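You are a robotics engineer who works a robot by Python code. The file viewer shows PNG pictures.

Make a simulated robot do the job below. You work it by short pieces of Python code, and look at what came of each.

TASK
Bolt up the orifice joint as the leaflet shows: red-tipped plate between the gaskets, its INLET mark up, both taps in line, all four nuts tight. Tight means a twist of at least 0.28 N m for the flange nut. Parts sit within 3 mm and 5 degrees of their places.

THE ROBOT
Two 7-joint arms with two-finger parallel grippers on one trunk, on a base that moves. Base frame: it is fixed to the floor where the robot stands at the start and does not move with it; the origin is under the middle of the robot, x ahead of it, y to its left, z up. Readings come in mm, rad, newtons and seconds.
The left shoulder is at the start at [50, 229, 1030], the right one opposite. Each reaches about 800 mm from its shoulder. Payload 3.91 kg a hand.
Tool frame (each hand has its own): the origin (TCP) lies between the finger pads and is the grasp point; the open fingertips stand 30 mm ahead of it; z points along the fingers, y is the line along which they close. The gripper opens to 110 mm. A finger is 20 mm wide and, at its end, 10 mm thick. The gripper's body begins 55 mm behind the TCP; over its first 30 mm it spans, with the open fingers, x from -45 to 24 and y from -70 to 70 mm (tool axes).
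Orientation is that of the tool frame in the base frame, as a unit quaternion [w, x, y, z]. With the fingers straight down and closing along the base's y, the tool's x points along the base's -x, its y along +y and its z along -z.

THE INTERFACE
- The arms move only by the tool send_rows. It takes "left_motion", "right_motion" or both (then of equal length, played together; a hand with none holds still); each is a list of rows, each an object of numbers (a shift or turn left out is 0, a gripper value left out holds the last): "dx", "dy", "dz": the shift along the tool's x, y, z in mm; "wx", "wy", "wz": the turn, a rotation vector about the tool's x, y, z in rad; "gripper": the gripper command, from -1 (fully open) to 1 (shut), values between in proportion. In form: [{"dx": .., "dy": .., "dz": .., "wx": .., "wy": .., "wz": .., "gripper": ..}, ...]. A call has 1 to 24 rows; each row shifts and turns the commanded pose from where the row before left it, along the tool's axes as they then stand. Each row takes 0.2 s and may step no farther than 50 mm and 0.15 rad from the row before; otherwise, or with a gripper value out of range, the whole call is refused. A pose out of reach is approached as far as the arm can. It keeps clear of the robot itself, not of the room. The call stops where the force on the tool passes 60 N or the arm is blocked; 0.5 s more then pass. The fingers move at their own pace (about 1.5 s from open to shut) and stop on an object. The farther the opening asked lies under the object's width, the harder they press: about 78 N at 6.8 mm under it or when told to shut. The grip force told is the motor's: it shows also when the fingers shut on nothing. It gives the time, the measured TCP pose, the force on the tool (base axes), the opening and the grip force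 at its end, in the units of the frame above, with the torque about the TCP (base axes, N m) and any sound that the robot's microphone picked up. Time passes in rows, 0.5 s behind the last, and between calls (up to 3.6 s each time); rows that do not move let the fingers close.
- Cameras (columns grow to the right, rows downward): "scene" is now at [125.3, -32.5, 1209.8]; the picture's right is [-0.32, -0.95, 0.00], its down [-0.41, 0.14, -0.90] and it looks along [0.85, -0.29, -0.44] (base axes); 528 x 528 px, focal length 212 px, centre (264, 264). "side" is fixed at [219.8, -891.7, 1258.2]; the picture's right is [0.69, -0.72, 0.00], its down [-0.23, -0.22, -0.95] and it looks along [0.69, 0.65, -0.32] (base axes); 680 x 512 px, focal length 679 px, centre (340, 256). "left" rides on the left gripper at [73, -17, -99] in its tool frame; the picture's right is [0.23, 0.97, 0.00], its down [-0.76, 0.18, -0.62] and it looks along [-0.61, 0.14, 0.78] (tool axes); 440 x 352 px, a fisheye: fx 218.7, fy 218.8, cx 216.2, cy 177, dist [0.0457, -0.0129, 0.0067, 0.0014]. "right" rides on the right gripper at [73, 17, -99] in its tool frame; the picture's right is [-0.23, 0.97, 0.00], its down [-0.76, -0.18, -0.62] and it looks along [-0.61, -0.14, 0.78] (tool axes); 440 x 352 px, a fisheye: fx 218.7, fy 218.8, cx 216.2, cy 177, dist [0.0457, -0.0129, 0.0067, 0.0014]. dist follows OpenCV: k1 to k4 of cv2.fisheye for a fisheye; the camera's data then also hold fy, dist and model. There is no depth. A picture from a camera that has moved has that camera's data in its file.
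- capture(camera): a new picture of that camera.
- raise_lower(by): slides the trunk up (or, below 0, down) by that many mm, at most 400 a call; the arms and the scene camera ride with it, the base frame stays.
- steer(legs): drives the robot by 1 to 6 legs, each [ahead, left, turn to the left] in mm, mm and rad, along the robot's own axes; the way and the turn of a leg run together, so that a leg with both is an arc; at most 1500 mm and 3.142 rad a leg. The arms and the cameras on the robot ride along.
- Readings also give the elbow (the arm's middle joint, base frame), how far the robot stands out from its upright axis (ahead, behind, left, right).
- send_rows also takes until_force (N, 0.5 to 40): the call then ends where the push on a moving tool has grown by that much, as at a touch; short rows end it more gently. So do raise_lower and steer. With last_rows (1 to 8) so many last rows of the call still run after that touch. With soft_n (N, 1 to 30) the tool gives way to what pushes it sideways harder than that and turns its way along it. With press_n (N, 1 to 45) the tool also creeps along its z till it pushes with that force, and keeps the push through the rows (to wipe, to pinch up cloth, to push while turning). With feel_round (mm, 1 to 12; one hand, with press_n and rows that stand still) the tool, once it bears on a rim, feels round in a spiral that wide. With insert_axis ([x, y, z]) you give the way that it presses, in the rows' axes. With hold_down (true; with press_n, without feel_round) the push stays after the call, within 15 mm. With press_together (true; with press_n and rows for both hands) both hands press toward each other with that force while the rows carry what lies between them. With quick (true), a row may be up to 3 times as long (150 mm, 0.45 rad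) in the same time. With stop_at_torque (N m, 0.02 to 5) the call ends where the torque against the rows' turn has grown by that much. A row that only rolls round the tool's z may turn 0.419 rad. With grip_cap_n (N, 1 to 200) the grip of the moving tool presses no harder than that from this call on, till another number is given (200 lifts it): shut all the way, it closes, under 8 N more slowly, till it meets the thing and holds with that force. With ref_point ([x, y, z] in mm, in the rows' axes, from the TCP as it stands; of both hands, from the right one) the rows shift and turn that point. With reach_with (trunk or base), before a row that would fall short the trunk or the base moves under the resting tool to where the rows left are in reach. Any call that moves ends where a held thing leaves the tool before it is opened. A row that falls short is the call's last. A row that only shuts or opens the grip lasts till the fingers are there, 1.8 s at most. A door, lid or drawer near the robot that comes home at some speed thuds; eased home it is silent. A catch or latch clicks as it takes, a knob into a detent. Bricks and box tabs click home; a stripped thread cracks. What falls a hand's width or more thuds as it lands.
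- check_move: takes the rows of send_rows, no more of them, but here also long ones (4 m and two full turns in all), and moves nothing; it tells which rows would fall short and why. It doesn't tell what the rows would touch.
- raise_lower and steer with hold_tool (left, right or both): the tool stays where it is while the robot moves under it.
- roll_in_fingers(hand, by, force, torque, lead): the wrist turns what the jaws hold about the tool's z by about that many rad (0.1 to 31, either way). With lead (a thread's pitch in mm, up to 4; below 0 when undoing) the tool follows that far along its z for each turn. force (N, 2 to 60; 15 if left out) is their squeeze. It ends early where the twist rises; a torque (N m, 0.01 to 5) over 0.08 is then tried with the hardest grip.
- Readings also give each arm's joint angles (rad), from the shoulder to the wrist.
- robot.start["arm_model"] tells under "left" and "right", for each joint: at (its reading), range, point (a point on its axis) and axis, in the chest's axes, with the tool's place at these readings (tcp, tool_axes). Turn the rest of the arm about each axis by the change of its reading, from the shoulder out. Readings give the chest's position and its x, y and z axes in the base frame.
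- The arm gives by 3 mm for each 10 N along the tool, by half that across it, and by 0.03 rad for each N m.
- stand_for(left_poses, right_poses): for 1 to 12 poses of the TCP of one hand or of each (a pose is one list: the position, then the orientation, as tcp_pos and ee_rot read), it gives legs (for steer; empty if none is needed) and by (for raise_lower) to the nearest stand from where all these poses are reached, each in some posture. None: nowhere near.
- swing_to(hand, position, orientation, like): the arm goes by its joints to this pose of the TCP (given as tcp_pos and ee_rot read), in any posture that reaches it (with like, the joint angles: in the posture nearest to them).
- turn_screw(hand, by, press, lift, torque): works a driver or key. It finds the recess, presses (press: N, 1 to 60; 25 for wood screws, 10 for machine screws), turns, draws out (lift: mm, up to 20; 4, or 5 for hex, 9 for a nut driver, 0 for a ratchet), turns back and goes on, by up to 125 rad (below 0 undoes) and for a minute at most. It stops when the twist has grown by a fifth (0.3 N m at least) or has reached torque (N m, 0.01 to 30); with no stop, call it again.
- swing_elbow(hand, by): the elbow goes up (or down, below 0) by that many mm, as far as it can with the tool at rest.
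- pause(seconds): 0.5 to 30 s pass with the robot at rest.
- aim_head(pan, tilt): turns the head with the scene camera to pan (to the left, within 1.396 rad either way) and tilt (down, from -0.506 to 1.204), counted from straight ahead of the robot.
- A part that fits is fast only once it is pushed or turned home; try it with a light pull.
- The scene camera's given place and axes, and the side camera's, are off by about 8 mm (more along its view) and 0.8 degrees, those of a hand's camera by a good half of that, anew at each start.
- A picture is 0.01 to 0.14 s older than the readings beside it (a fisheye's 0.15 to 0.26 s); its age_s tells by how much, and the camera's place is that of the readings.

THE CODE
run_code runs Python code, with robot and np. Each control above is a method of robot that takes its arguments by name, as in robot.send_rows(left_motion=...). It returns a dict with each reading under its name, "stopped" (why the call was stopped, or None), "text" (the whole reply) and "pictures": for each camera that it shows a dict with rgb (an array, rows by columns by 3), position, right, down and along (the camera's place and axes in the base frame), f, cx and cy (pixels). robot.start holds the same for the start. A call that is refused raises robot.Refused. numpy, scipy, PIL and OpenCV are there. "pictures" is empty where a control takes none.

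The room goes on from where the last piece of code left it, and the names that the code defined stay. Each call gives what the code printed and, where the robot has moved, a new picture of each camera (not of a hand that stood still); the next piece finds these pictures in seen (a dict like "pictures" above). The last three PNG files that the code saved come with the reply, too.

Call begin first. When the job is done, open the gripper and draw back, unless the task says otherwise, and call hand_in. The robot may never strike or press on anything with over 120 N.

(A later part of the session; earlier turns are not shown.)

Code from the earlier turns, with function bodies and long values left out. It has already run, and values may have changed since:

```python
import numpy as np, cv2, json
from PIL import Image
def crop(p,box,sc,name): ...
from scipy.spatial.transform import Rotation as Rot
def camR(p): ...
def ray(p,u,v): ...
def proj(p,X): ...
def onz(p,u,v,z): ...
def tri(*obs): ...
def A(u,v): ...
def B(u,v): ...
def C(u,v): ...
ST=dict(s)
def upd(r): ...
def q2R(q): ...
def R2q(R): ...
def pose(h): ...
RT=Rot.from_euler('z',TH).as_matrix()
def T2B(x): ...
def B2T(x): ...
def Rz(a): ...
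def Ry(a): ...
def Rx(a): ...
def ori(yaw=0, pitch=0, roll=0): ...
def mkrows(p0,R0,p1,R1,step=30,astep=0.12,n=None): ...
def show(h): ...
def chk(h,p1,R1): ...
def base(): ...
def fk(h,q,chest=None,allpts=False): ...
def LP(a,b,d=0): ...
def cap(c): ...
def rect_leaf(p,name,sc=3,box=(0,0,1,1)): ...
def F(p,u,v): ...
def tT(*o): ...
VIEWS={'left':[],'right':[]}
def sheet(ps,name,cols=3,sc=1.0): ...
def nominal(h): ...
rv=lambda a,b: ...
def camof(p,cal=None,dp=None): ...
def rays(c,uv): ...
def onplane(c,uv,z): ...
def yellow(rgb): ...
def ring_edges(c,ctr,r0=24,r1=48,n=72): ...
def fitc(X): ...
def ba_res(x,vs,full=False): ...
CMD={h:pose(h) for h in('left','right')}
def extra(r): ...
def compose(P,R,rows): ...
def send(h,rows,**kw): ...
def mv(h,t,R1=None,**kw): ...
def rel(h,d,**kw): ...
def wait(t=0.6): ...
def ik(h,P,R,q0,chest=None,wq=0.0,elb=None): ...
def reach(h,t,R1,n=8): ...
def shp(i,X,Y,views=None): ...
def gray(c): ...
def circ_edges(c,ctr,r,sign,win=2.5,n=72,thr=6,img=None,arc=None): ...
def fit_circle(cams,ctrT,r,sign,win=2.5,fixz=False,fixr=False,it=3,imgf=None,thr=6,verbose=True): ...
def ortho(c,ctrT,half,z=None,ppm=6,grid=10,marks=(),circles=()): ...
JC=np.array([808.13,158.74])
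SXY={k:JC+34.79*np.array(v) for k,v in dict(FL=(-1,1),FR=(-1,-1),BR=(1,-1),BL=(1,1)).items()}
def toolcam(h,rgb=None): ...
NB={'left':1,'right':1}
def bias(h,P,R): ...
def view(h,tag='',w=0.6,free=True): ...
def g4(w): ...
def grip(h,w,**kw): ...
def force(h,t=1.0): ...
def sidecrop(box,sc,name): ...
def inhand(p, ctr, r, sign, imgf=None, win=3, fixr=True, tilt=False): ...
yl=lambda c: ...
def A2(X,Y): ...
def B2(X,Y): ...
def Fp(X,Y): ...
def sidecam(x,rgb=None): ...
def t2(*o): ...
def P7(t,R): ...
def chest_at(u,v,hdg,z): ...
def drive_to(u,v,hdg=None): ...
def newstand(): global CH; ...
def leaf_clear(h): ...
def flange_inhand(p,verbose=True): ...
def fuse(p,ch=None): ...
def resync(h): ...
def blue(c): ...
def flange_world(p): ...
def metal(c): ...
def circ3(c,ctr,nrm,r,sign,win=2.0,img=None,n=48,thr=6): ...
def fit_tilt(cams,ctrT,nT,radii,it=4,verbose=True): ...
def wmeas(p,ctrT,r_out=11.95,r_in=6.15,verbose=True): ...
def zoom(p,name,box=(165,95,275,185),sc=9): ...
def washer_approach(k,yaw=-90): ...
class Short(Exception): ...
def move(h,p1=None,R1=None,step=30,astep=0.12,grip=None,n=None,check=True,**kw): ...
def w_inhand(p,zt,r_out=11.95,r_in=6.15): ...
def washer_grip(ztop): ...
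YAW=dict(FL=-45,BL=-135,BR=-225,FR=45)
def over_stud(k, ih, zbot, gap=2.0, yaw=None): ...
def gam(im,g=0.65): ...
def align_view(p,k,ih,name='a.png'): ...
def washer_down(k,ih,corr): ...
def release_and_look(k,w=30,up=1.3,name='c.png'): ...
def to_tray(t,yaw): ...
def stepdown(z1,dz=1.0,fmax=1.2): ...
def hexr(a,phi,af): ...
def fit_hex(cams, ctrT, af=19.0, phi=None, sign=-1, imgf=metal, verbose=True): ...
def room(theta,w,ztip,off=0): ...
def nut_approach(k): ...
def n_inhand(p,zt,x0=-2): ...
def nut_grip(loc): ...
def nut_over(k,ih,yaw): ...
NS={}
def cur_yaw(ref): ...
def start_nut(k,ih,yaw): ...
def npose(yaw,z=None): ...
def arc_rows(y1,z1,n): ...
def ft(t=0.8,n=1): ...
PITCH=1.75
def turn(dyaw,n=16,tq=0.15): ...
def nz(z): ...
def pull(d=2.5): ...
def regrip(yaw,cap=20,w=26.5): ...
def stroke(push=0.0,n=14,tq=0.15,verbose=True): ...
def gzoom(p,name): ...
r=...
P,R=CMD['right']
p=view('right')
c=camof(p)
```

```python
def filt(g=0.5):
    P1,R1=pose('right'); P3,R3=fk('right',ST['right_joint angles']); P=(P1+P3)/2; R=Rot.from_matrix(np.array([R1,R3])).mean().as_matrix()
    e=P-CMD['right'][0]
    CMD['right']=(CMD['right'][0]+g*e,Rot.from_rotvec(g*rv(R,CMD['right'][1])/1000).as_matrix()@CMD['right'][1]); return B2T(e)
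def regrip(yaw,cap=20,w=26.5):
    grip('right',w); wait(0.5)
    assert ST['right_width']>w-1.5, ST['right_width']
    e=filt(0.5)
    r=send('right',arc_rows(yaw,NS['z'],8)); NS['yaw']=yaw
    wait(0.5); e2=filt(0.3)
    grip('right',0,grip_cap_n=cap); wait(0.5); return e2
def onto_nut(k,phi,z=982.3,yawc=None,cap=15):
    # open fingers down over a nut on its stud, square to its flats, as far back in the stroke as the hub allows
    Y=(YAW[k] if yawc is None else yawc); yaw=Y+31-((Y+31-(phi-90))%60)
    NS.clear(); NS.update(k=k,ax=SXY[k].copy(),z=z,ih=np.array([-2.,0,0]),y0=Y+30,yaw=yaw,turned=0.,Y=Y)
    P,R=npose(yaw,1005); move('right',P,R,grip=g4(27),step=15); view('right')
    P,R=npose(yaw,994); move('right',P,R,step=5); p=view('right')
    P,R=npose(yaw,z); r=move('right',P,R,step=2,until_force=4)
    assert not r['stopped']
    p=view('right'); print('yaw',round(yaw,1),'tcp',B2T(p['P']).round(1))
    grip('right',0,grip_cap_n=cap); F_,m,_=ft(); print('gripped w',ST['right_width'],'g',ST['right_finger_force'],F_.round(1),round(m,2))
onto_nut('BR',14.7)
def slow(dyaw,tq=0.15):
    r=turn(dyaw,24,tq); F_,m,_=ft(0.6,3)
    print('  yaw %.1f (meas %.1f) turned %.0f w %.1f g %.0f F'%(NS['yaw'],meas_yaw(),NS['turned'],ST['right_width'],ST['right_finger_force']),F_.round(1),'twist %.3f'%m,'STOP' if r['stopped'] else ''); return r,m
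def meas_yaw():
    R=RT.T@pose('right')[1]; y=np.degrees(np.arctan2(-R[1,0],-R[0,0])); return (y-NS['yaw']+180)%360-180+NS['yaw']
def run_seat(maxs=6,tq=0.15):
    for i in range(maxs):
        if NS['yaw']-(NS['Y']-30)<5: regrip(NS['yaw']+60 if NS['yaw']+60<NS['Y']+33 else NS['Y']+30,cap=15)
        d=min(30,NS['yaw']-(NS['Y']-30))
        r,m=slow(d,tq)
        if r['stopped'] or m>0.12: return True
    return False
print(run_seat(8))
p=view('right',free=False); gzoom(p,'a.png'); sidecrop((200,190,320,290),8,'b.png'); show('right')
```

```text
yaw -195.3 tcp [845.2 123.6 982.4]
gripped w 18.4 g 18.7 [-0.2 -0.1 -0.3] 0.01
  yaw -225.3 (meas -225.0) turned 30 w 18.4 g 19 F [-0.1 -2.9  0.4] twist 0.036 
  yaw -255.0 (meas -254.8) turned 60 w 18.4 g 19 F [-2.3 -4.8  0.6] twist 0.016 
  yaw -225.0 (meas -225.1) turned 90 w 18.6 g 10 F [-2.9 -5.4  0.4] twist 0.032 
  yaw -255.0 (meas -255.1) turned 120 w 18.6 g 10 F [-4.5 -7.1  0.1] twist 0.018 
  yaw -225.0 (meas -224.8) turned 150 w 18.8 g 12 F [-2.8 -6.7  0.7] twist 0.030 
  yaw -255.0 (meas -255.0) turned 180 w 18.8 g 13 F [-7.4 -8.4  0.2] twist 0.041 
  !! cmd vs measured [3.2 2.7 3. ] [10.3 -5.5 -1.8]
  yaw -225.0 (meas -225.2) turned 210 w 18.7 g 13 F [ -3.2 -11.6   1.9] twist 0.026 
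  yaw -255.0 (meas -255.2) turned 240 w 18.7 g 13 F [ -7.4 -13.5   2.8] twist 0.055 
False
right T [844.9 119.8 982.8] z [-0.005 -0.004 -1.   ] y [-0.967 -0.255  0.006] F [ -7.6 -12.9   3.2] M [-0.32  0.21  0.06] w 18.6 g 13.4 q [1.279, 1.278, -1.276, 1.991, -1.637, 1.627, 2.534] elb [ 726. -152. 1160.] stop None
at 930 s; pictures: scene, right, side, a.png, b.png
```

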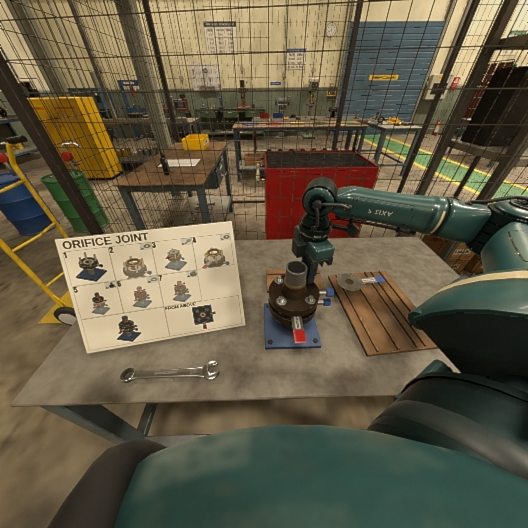

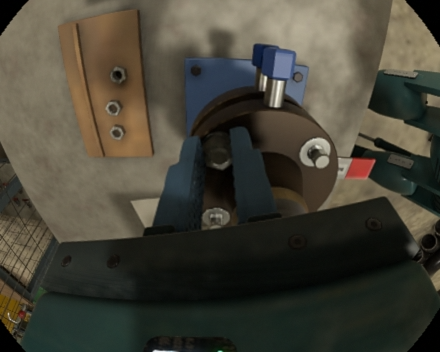

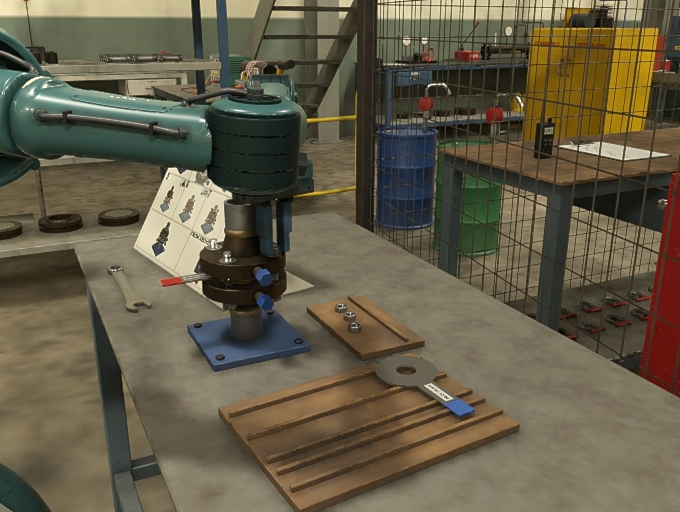

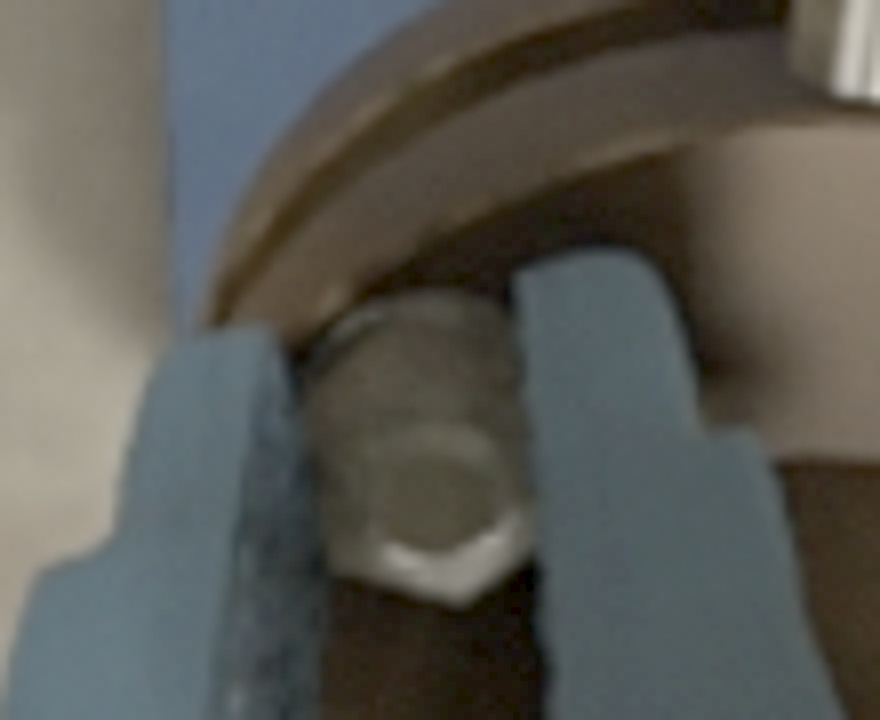

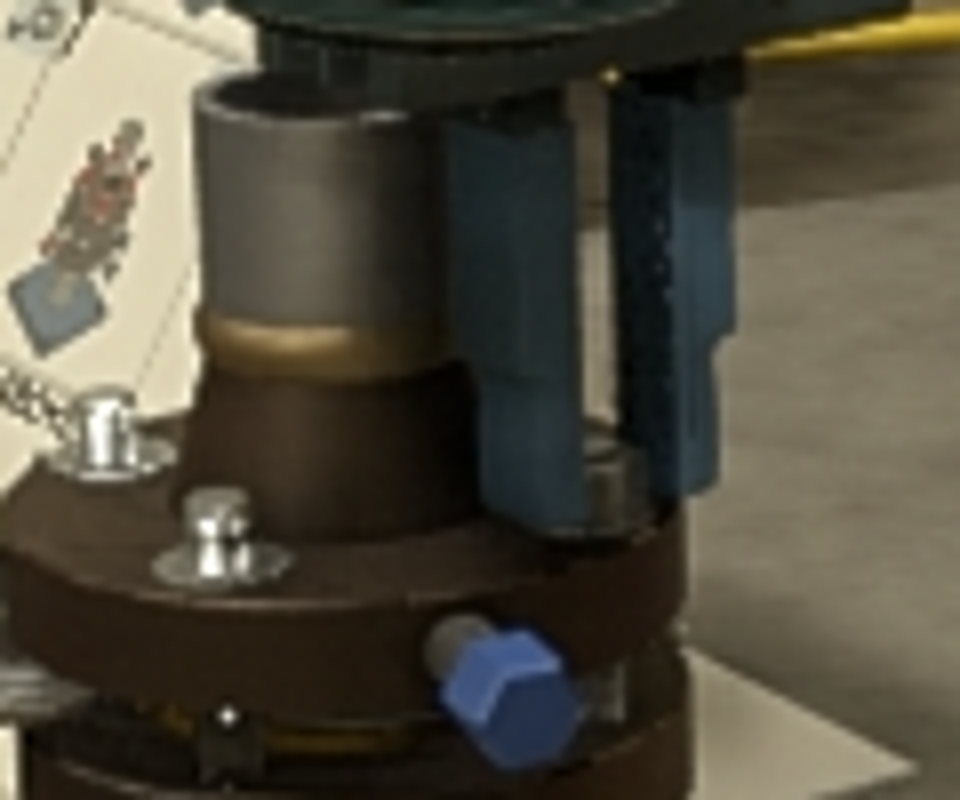

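```python
def err():
    P1,R1=pose('right'); P3,R3=fk('right',ST['right_joint angles']); return B2T(P1-CMD['right'][0]).round(1),B2T(P3-CMD['right'][0]).round(1),B2T(rv(R1,CMD['right'][1])).round(1),B2T(ST['chest position']).round(1)
base(); print('cmd',B2T(CMD['right'][0]),'want',B2T(npose(NS['yaw'])[0]),NS)
print('held ',*err())
r=grip('right',26.5); print(r['text']); wait(1.0); print('open ',*err(),ft()[0])
resync('right'); 
for i in range(2):
    send('right',arc_rows(-195,NS['z'],8)); NS['yaw']=-195; wait(); print('back ',*err(),ft()[0])
    send('right',arc_rows(-225,NS['z'],24),stop_at_torque=0.15); NS['yaw']=-225; wait(); print('fwd  ',*err(),ft()[0])
    send('right',arc_rows(-255,NS['z'],24),stop_at_torque=0.15); NS['yaw']=-255; wait(); print('fwd  ',*err(),ft()[0])
```

```text
chest T [ 330.4  219.5 1184.3] heading rel 29.96 axes [[0.9858, 0.1681, 0.0016], [-0.1681, 0.9858, 0.0007], [-0.0015, -0.001, 1.0]] out [456.0, 295.0, 559.0, 586.0] trunk [-404.0, 99.0] xyh [387.5, 91.4, 0.169]
cmd [843.438 122.018 981.135] want [843.438 122.018 981.135] {'k': 'BR', 'ax': array([842.92, 123.95]), 'z': 981.1347916666664, 'ih': array([-2.,  0.,  0.]), 'y0': -195, 'yaw': -255.0, 'turned': 239.7, 'Y': -225}
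held  [ 1.4 -2.2  1.7] [ 1.3 -2.   0.9] [-4.4  4.5 -4. ] [ 330.4  219.5 1184.3]
clock: 931.6
left_tcp_pos: [653.9, 419.7, 1237.3]
left_ee_rot: [0.0, -0.085, 0.996, 0.001]
left_wrist_force: [-0.1, -0.3, -1.1]
left_mean force: [-0.26, -0.13, -0.16]
left_wrist_torque: [-0.01, 0.0, 0.0]
left_width: 109.9
left_finger_force: 0.0
left_joint angles: [2.295, 1.105, -1.557, 1.991, -0.963, 2.014, -2.11]
left_elbow: [468.4, 608.6, 1289.9]
right_tcp_pos: [834.0, -180.5, 982.8]
right_ee_rot: [-0.006, -0.674, 0.739, 0.002]
right_wrist_force: [0.1, -0.5, -0.4]
right_mean force: [0.41, 0.29, 0.3]
right_wrist_torque: [-0.01, -0.03, 0.02]
right_width: 26.6
right_finger_force: 0.1
right_joint angles: [1.279, 1.279, -1.274, 1.993, -1.635, 1.63, 2.532]
right_elbow: [626.3, -394.1, 1158.8]
right joints allow a turn about the tool's z of: [0.349, -5.411]
trunk travel left (down, up): [-404.0, 99.0]
robot x, y, heading: [387.5, 91.4, 0.169]
stands out: [456.0, 295.0, 559.0, 586.0]
chest position: [386.8, 92.5, 1184.5]
chest axes: [[0.9858, 0.1681, 0.0], [-0.1681, 0.9858, 0.0], [0.0, 0.0, 1.0]]
head pan, tilt: [-0.548, 0.7]
stops so far: 1
open  [ 1.4 -2.2  1.7] [ 0.8 -1.3  1.4] [-8.8  9.1  0.3] [ 330.8  220.8 1184.5] [ 0.244 -0.027  0.04 ]
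back  [2.3 4.1 0.4] [2.  3.9 0.5] [16.3 -5.3  2. ] [ 330.5  220.4 1184.5] [-2.891 -4.725  0.47 ]
fwd   [ 2.2  4.3 -0.9] [ 1.7  4.8 -0.9] [ 6.5 -7.6  3.3] [ 330.1  220.5 1189.8] [-4.042 -7.496  0.39 ]
  !! cmd vs measured [ 3.1  5.  -1. ] [11.6 -3.7  8.7]
fwd   [ 3.2  4.9 -0.9] [ 2.3  5.5 -0.7] [15.1 -5.6  3.1] [ 330.1  220.8 1189.8] [-4.37  -4.014 -0.89 ]
back  [ 2.9  2.4 -1. ] [ 2.5  3.7 -0.8] [ 6.1 -1.7  2. ] [ 329.8  220.5 1189.8] [-6.046 -8.535  0.99 ]
fwd   [ 2.8  3.5 -1.7] [ 4.1  4.6 -0.8] [-0.9 -3.9  0.6] [ 331.6  220.6 1191.9] [ -4.556 -11.268  -0.48 ]
  !! cmd vs measured [ 2.1  5.7 -0.7] [ 5.4  1.7 11.6]
fwd   [ 2.1  5.7 -0.7] [ 4.5  6.7 -0.8] [ 4.5 -0.1 11.6] [ 331.3  221.1 1191.9] [-8.603 -6.665 -0.24 ]
at 966 s; pictures: scene, right, side
```

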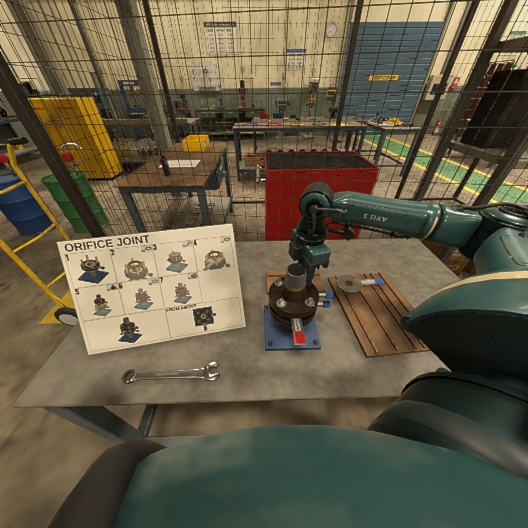

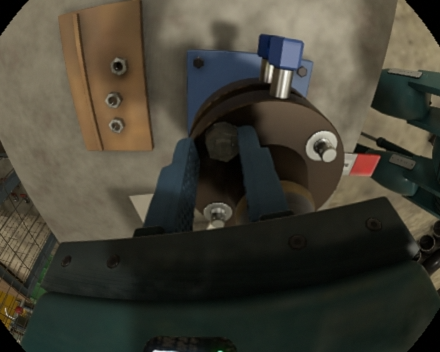

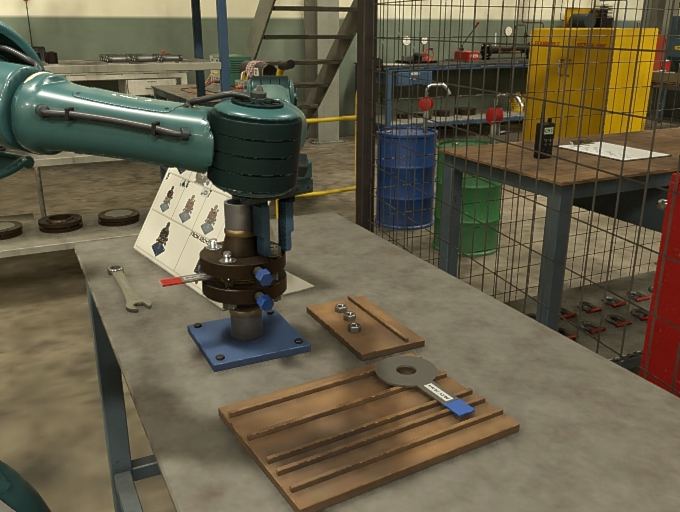

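```python
rel('right',[-3.5,-6,0]); print(*err(),ft()[0])
rel('right',[0,0,30],step=8); wait(); resync('right')
mv('right',[880,90,1020],ori(-225)); 
for i in range(3): rel('right',[0,0,3]); view('right')
def meanpos():
    wait(); P1,R1=pose('right'); P3,R3=fk('right',ST['right_joint angles']); return B2T((P1+P3)/2)
for nm,row,calls,kw in [('dz .04',dict(dz=-0.04),5,{}),('dz .14',dict(dz=0.14),3,{}),('dz .04 + roll',dict(dz=-0.04,wz=0.002),5,{}),('dz .04 + roll, torque stop',dict(dz=-0.04,wz=-0.002),5,dict(stop_at_torque=0.3))]:
    a=meanpos()
    for i in range(calls): upd(robot.send_rows(right_motion=[dict(row) for _ in range(24)],**kw))
    b=meanpos(); print(nm,'expected dz',-row['dz']*24*calls,'got',(b-a).round(1))
resync('right')
```

```text
!! cmd vs measured [ 5.1 11.1 -1.4] [14.2 -7.4  8.7]
[ 5.1 11.1 -1.4] [ 6.2 10.4 -0.9] [14.2 -7.4  8.7] [ 331.1  221.8 1192.2] [ 0.13   0.197 -0.19 ]
  !! cmd vs measured [ 5.   8.5 -0.5] [17.8 -9.2  1.6]
dz .04 expected dz 4.8 got [ 0. -0.  0.]
dz .14 expected dz -10.080000000000002 got [ 0.1  0.3 -6.8]
dz .04 + roll expected dz 4.8 got [ 0.2 -0.3 -0.1]
dz .04 + roll, torque stop expected dz 4.8 got [ 0.9  0.5 -0.9]
at 1068 s; pictures: scene, right, side
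```

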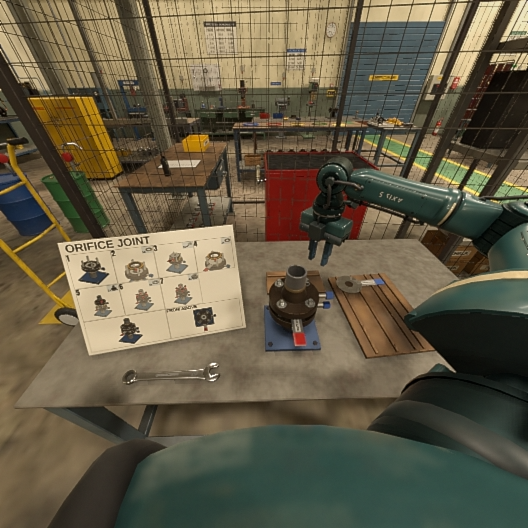

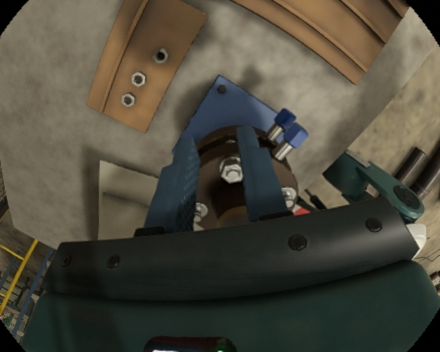

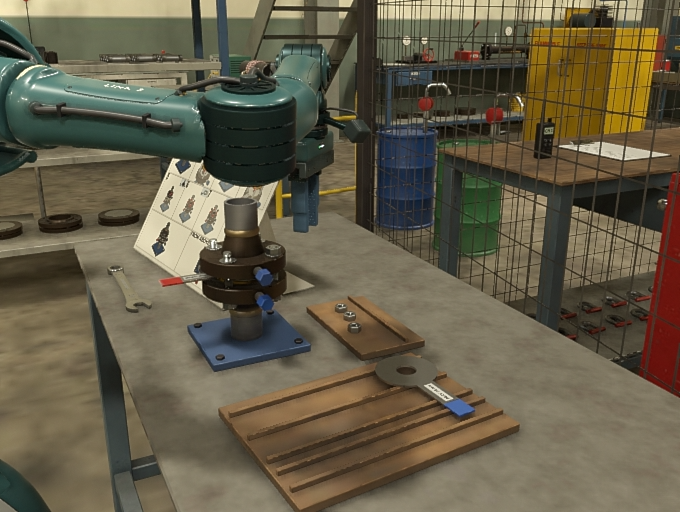

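```python
a=pose('right')[1]
for i in range(3): upd(robot.send_rows(right_motion=[dict(wz=0.0014) for _ in range(24)]))
wait(); print('expected',72*1.4,'got',rv(pose('right')[1],a)); resync('right')
def qrow(P,R,Pn,Rn):
    t=np.round(R.T@(Pn-P),1); w=np.round(Rot.from_matrix(R.T@Rn).as_rotvec(),3)
    row=dict(zip(('dx','dy','dz','wx','wy','wz'),[float(x) for x in np.r_[t,w]]))
    return row,P+R@t,R@Rot.from_rotvec(w).as_matrix()
def qrows(P,R,poses):
    rows=[]
    for Pn,Rn in poses:
        row,P,R=qrow(P,R,Pn,Rn); rows.append(row)
    return rows
def mkrows(p0,R0,p1,R1,step=30,astep=0.12,n=None):
    w=Rot.from_matrix(R0.T@R1).as_rotvec(); d=np.asarray(p1,float)-p0
    if n is None: n=max(1,int(np.ceil(np.linalg.norm(d)/step)),int(np.ceil(np.linalg.norm(w)/astep)))
    return qrows(p0,R0,[(p0+d*i/n,R0@Rot.from_rotvec(w*i/n).as_matrix()) for i in range(1,n+1)])
def arc_rows(y1,z1,n):
    P,R=CMD['right']; y0=cur_yaw(NS['yaw']); z0=B2T(P)[2]
    return qrows(P,R,[npose(y0+(y1-y0)*i/n,z0+(z1-z0)*i/n) for i in range(1,n+1)])
r=upd(robot.swing_elbow(hand='right',by=50)); extra(r); wait(); resync('right')
def nut_look(k,zs=(959.9,),yaws=None,name='a.png'):
    Y=YAW[k]; o=(SXY[k]-JC)/49.2; cams=[]
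    for yaw,d,z in yaws or [(Y+25,8,1012),(Y-25,8,1012),(Y,25,1008)]:
        mv('right',[*(SXY[k]+o*d),z],ori(yaw),grip=g4(48)); p=view('right'); cams.append(camof(p))
    best=[]
    for z in zs: best.append(fit_hex(cams,[*SXY[k],z],18.7,sign=0))
    Image.fromarray(np.hstack([gam(ortho(c,[*SXY[k],zs[0]],20,ppm=11,grid=5,circles=[(*SXY[k],6)])) for c in cams])).save(name)
    return best[0][1]
mv('right',[860,105,1015],ori(-225)); view('right')
phi=nut_look('BR',(959.9,958.5,961.3)); sidecrop((200,190,320,290),8,'b.png'); show('right'); print(NB, [B2T(p['Pf']-p['cmd'][0]).round(1) for p in VIEWS['right'][-4:]])
```

```text
expected 100.8 got [   0.058    0.084 -102.079]
hex [842.83 123.49] phi 15.3 af 18.89 score 6.8
hex [842.44 124.12] phi 15.5 af 19.11 score 6.7
hex [843.42 122.79] phi 16.6 af 18.87 score 6.7
right T [ 861.3  105.8 1008.4] z [ 0.004 -0.001 -1.   ] y [-0.708 -0.706 -0.002] F [-0.6 -0.5 -0.5] M [0.02 0.01 0.  ] w 47.5 g 0.0 q [1.817, 1.309, -1.85, 1.948, -1.531, 1.508, 1.937] elb [ 720. -158. 1216.] stop None
{'left': 1, 'right': 5} [array([-0.1, -1. , -0.2]), array([0.3, 0.5, 0.4]), array([-0.3,  0.2, -0.2]), array([-0.3, -0.4,  0. ])]
at 1093 s; pictures: scene, right, side, a.png, b.png
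```

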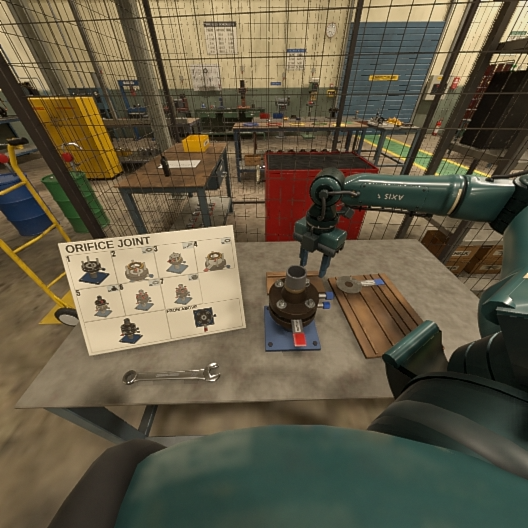

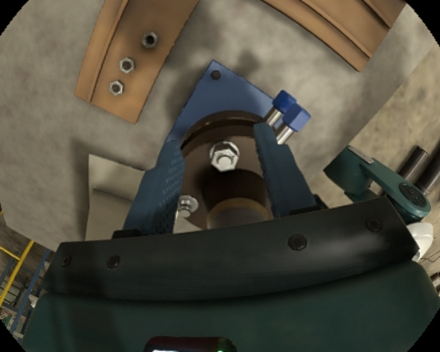

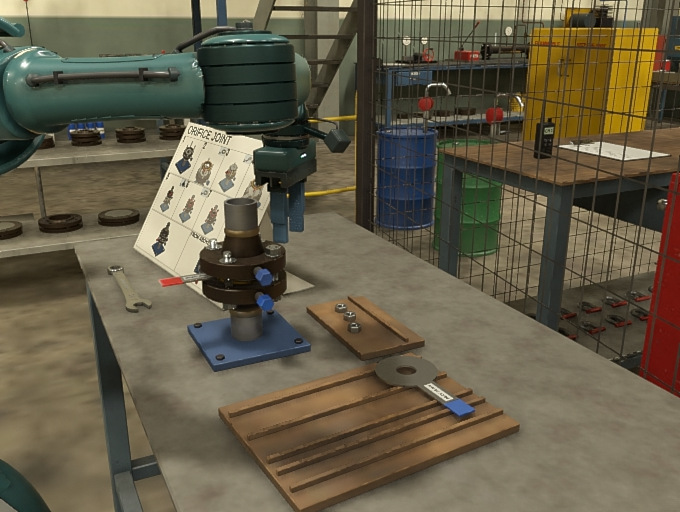

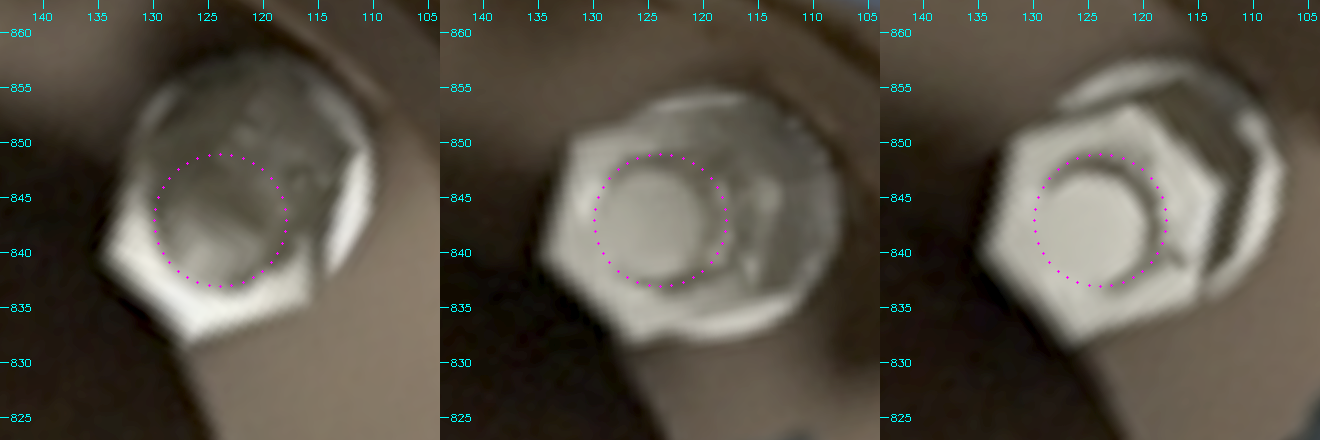

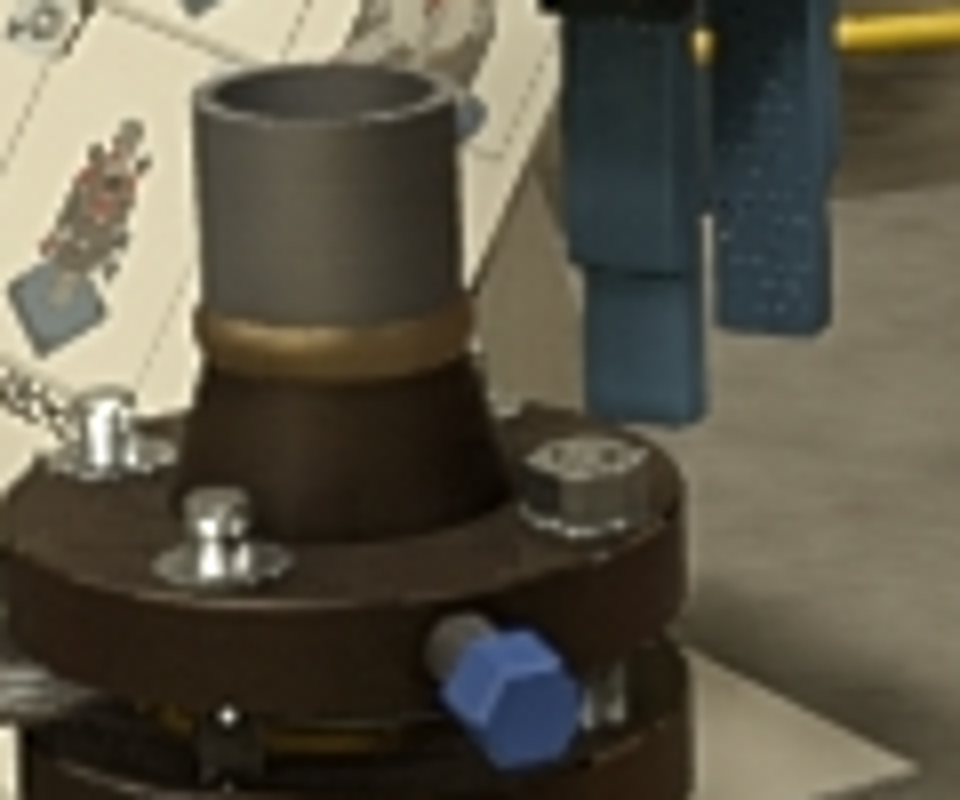

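```python
def regrip(yaw,cap=20,w=26.5):
    grip('right',w)
    if ST['right_width']<w-1.5: wait(0.5)
    assert ST['right_width']>w-1.5, ST['right_width']
    r=send('right',arc_rows(yaw,NS['z'],8)); NS['yaw']=yaw
    F_=B2T(ST['right_wrist_force']); assert np.linalg.norm(F_)<5,F_
    grip('right',0,grip_cap_n=cap); wait(0.5)
def turn(dyaw,n=16,tq=0.15):
    y1=NS['yaw']-dyaw; z1=max(NS['z']-PITCH*dyaw/360,NS.get('zmin',981.2)); rows=arc_rows(y1,z1,n)
    r=send('right',rows,stop_at_torque=tq) if tq else send('right',rows)
    if r['stopped']:
        y=cur_yaw(NS['yaw']); NS['turned']+=NS['yaw']-y; NS['yaw']=y
    else: NS['turned']+=dyaw; NS['yaw']=y1; NS['z']=z1
    return r
def slow(dyaw,tq=0.15,n=24):
    r=turn(dyaw,n,tq); F_,m,_=ft(0.6,3)
    print('  yaw %.1f (meas %.1f) turned %.0f w %.1f g %.0f F'%(NS['yaw'],meas_yaw(),NS['turned'],ST['right_width'],ST['right_finger_force']),F_.round(1),'twist %.3f'%m,'STOP' if r['stopped'] else '','err',err()[0])
    assert np.linalg.norm(F_)<14
    return r,m
onto_nut('BR',15.3,z=981.8,cap=18)
def run_seat(maxs=6,tq=0.15,cap=18):
    for i in range(maxs):
        if NS['yaw']-(NS['Y']-30)<5: regrip(NS['yaw']+60 if NS['yaw']+60<NS['Y']+33 else NS['Y']+30,cap=cap)
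        d=min(30,NS['yaw']-(NS['Y']-30))
        r,m=slow(d,tq)
        if r['stopped'] or m>0.12: return True
    return False
print(run_seat(8))
p=view('right',free=False); gzoom(p,'a.png'); sidecrop((200,190,320,290),8,'b.png'); show('right')
```

```text
yaw -194.7 tcp [844.6 123.6 981.5]
gripped w 18.3 g 20.2 [0.  0.  0.2] -0.03
  yaw -224.7 (meas -224.6) turned 30 w 18.3 g 20 F [-1.   0.6 -2.6] twist -0.000  err [ 0.4  0.7 -0.7]
  yaw -254.7 (meas -254.7) turned 60 w 18.3 g 20 F [-1.2  0.5 -3. ] twist 0.008  err [-0.6  0.5 -1.6]
  yaw -224.7 (meas -224.7) turned 90 w 18.4 g 21 F [-0.1  0.1  0. ] twist 0.013  err [ 0.5 -0.2 -1. ]
  yaw -254.7 (meas -254.3) turned 120 w 18.4 g 21 F [0.2 0.6 0.1] twist 0.017  err [0.4 1.  0.4]
  yaw -224.7 (meas -224.6) turned 150 w 18.3 g 21 F [-0.3 -0.   0.1] twist 0.046  err [ 0.6  0.7 -0.2]
  yaw -254.7 (meas -254.2) turned 180 w 18.3 g 20 F [-0.1 -0.2 -0.1] twist 0.053  err [-0.1  1.  -0.2]
  >> stopped in row 3 (right hand): the torque grew by the amount asked; the commanded pose is now the measured one
  yaw -195.8 (meas -195.7) turned 181 w 18.5 g 20 F [-0.2 -0.2  0. ] twist -0.020 STOP err [0.5 0.6 0.1]
True
right T [845.5 124.3 980.6] z [ 0.    -0.002 -1.   ] y [-0.271 -0.963  0.002] F [-0.1  0.3  0.9] M [-0.01  0.04 -0.01] w 18.5 g 20.5 q [1.457, 1.279, -1.587, 1.986, -1.651, 1.47, 1.51] elb [ 727. -149. 1203.] stop None
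at 1164 s; pictures: scene, right, side, a.png, b.png
```

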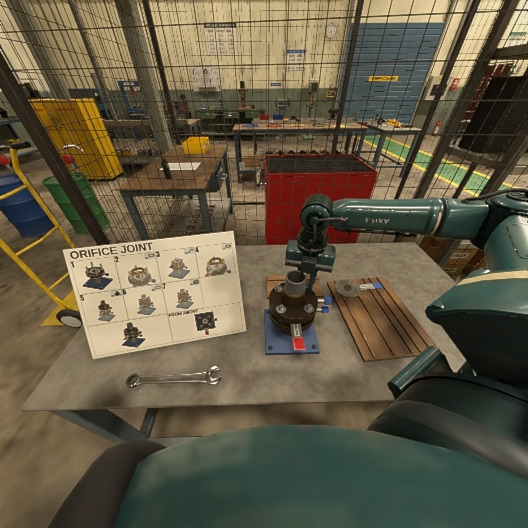

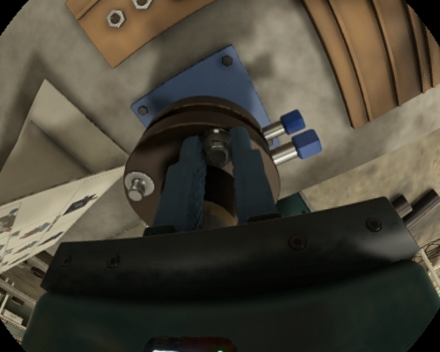

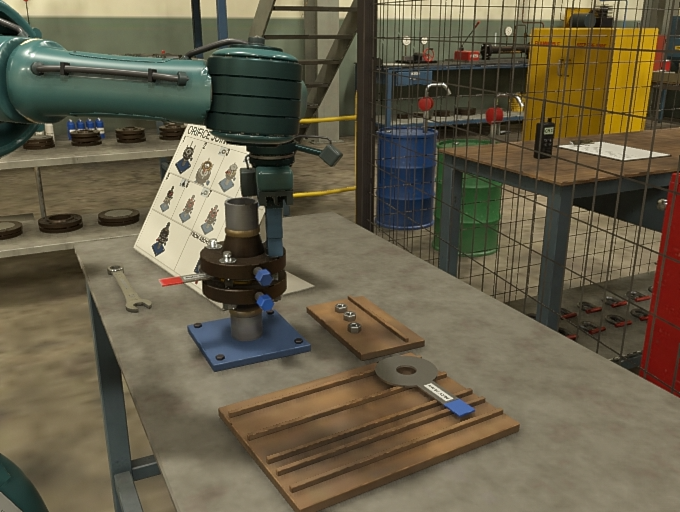

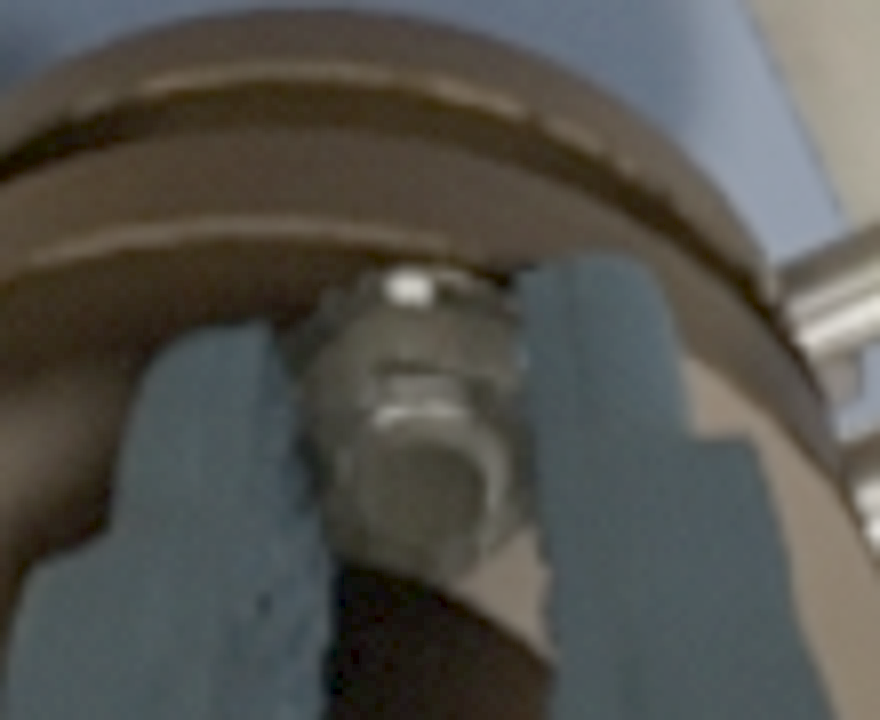

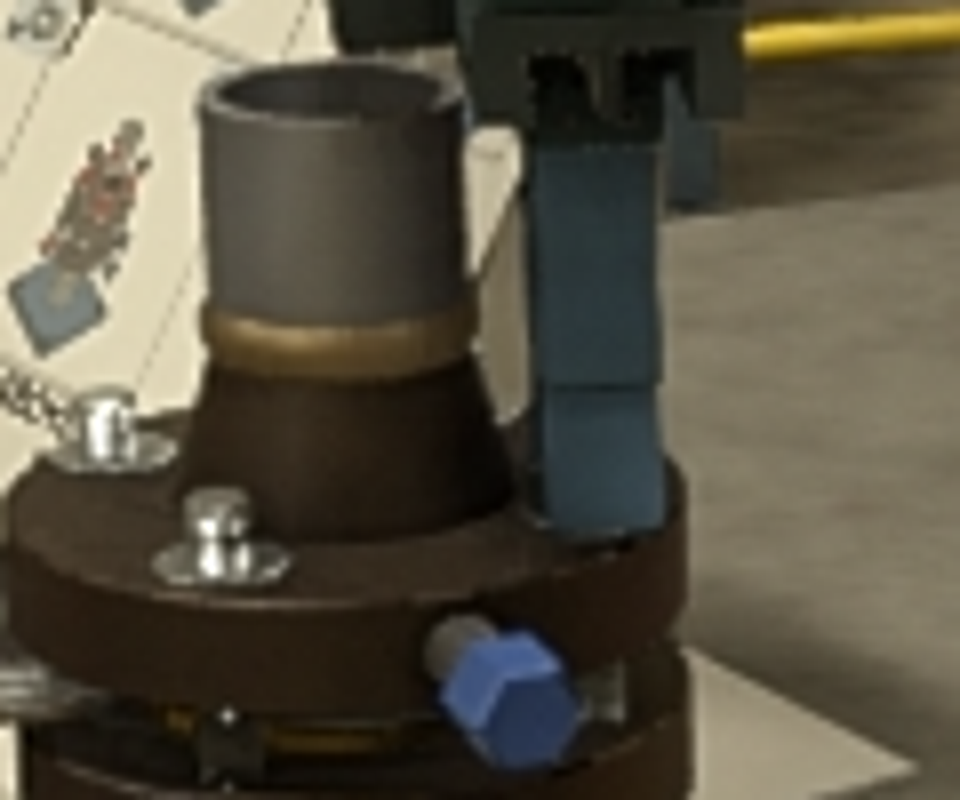

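```python
def pipe_side():
    a=np.asarray(cap('side')['rgb']).astype(float).mean(2)
    out=[]
    for y0,y1 in[(207,213),(219,225)]:
        prof=a[y0:y1,215:235].mean(0); g=-np.gradient(prof); k=np.argmax(g[3:-3])+3
        w=np.clip(g[k-2:k+3],0,None); out.append(215+(w*np.arange(k-2,k+3)).sum()/w.sum())
    return np.round(out,2)
print('tilted',pipe_side())
regrip(NS['yaw']-60,cap=25)
for i in range(3):
    r=turn(-20,10,None); print(NS['turned'],*[np.round(x,2) for x in ft()],pipe_side())
regrip(NS['yaw']-60,cap=25)
for i in range(3):
    r=turn(-20,10,None); print(NS['turned'],*[np.round(x,2) for x in ft()],pipe_side())
sidecrop((200,190,320,290),8,'b.png')
```

```text
tilted [224.61 225.1 ]
161.11280706473462 [ 2.97  0.15 -0.02] -0.02 [ 0.   -0.01 -0.03] [224.49 224.88]
141.11280706473462 [ 2.76 -1.29  0.3 ] -0.05 [-0.02 -0.07 -0.05] [224.18 224.73]
121.11280706473462 [ 2.86 -0.91  0.47] 0.02 [ 0.   -0.06  0.02] [224.02 224.66]
101.11280706473462 [ 0.09 -0.06  0.35] -0.03 [ 0.01  0.   -0.03] [223.94 224.63]
81.11280706473462 [0.45 0.16 0.54] 0.01 [0.04 0.01 0.01] [223.9  224.61]
61.112807064734625 [-0.17  0.68  0.26] 0.03 [0.01 0.01 0.03] [223.87 224.6 ]
at 1190 s; pictures: scene, side, b.png
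```

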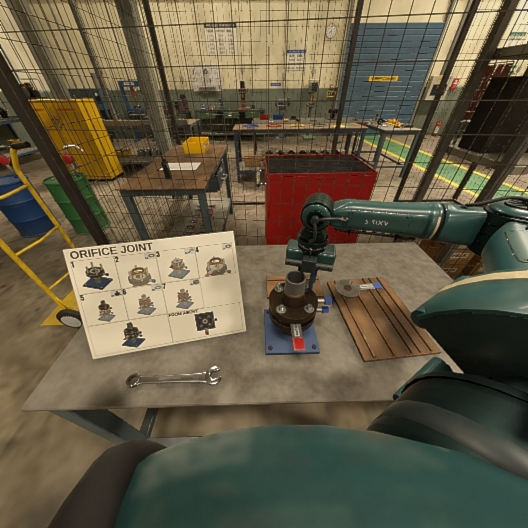

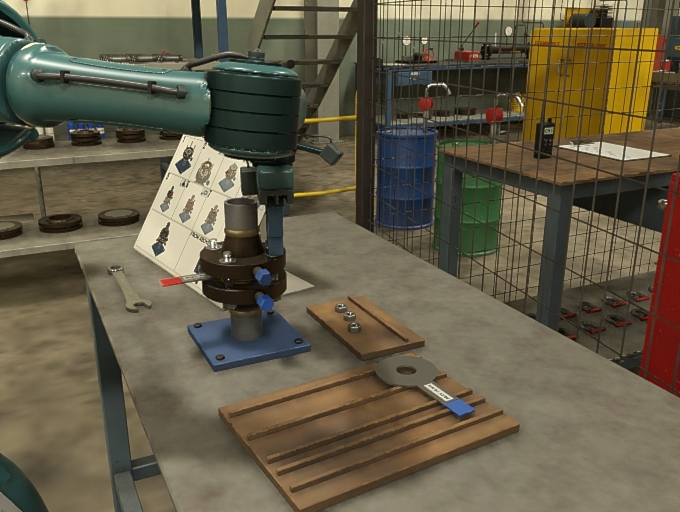

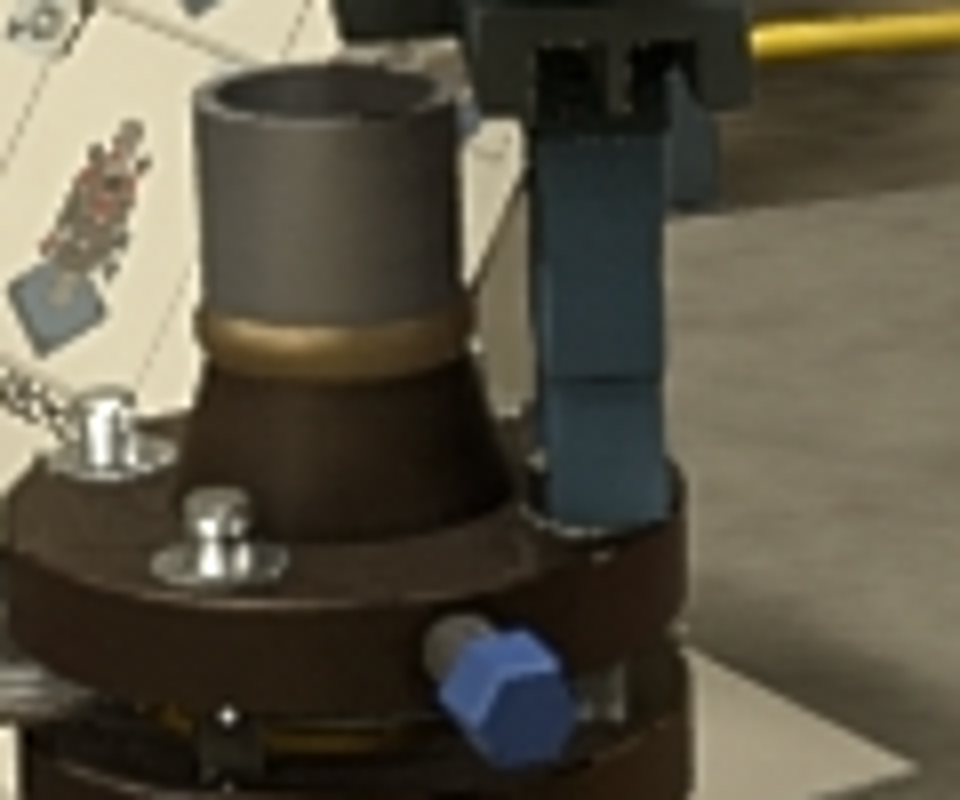

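```python
PHI={}
def leave_nut():
    PHI[NS['k']]=(meas_yaw()+90)%60
    grip('right',27); wait(0.5); P,R=npose(NS['yaw'],NS['z']); move('right',P,R,check=False)
    rel('right',[0,0,28],step=7); view('right')
    c=B2T(CMD['right'][0]); mv('right',[c[0],c[1],1072],step=25); view('right'); print(PHI)
leave_nut()
loc=nut_approach('n3')
assert not ST['stopped'] and abs(loc[1])<1.5
ih=nut_grip(loc)
assert 17.5<ST['right_width']<19.5
p=nut_over('FL',ih,-15); print(pipe_side())
```

```text
{'BR': np.float64(14.391494884148926)}
hex [964.03  98.72] phi 4.2 af 18.68 score 9.8
  corr [0.71 0.61]
right T [963.2 100.3 843. ] z [-0.002  0.001 -1.   ] y [ 0.997  0.082 -0.002] F [-0.9  0.3 -1. ] M [-0.    0.04  0.  ] w 30.5 g 0.0 q [1.1, 1.037, -1.384, 1.332, -1.749, 1.302, -0.836] elb [ 752.  -96. 1116.] stop None
hex [963.91  98.77] phi 4.4 af 18.66 score 10.9
  nut in tool [-2.07  0.09 21.79]
  nut in hand hex [-1.95 -0.19] rot -1.3 hole [-1.97  0.02 21.79] 6.28
right T [963.8 100.8 858. ] z [-0.001 -0.002 -1.   ] y [ 0.997  0.082 -0.001] F [-0.5 -0.3  0.1] M [ 0.01 -0.01  0.01] w 18.8 g 19.4 q [1.121, 1.052, -1.375, 1.354, -1.744, 1.332, -0.829] elb [ 753. -101. 1121.] stop None
gap 35 nut axis-model [ 0.36 -0.07] z 995.1 stud seen-model [ 1.4  -0.07] washer seen-model [0.64 0.09] tilt [ 0.004 -0.003 -1.   ]
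gap 20 nut axis-model [0.25 0.09] z 979.9 stud seen-model [ 0.69 -0.61] washer seen-model [0.25 0.05] tilt [ 0.003 -0.003 -1.   ]
gap 2.5 nut axis-model [ 0.49 -0.03] z 962.9 stud seen-model [ 1.21 -1.02] washer seen-model [ 0.31 -0.04] tilt [ 0.002 -0.004 -1.   ]
right T [772.1 194.3 994.8] z [ 0.    -0.004 -1.   ] y [ 0.254  0.967 -0.004] F [-0.1  0.7 -1.1] M [0.01 0.01 0.  ] w 18.8 g 20.2 q [1.302, 1.087, -1.302, 2.176, -1.658, 1.669, -1.292] elb [ 755. -103. 1159.] stop None
[223.95 224.7 ]
at 1218 s; pictures: scene, right, side, b.png, a.png
```

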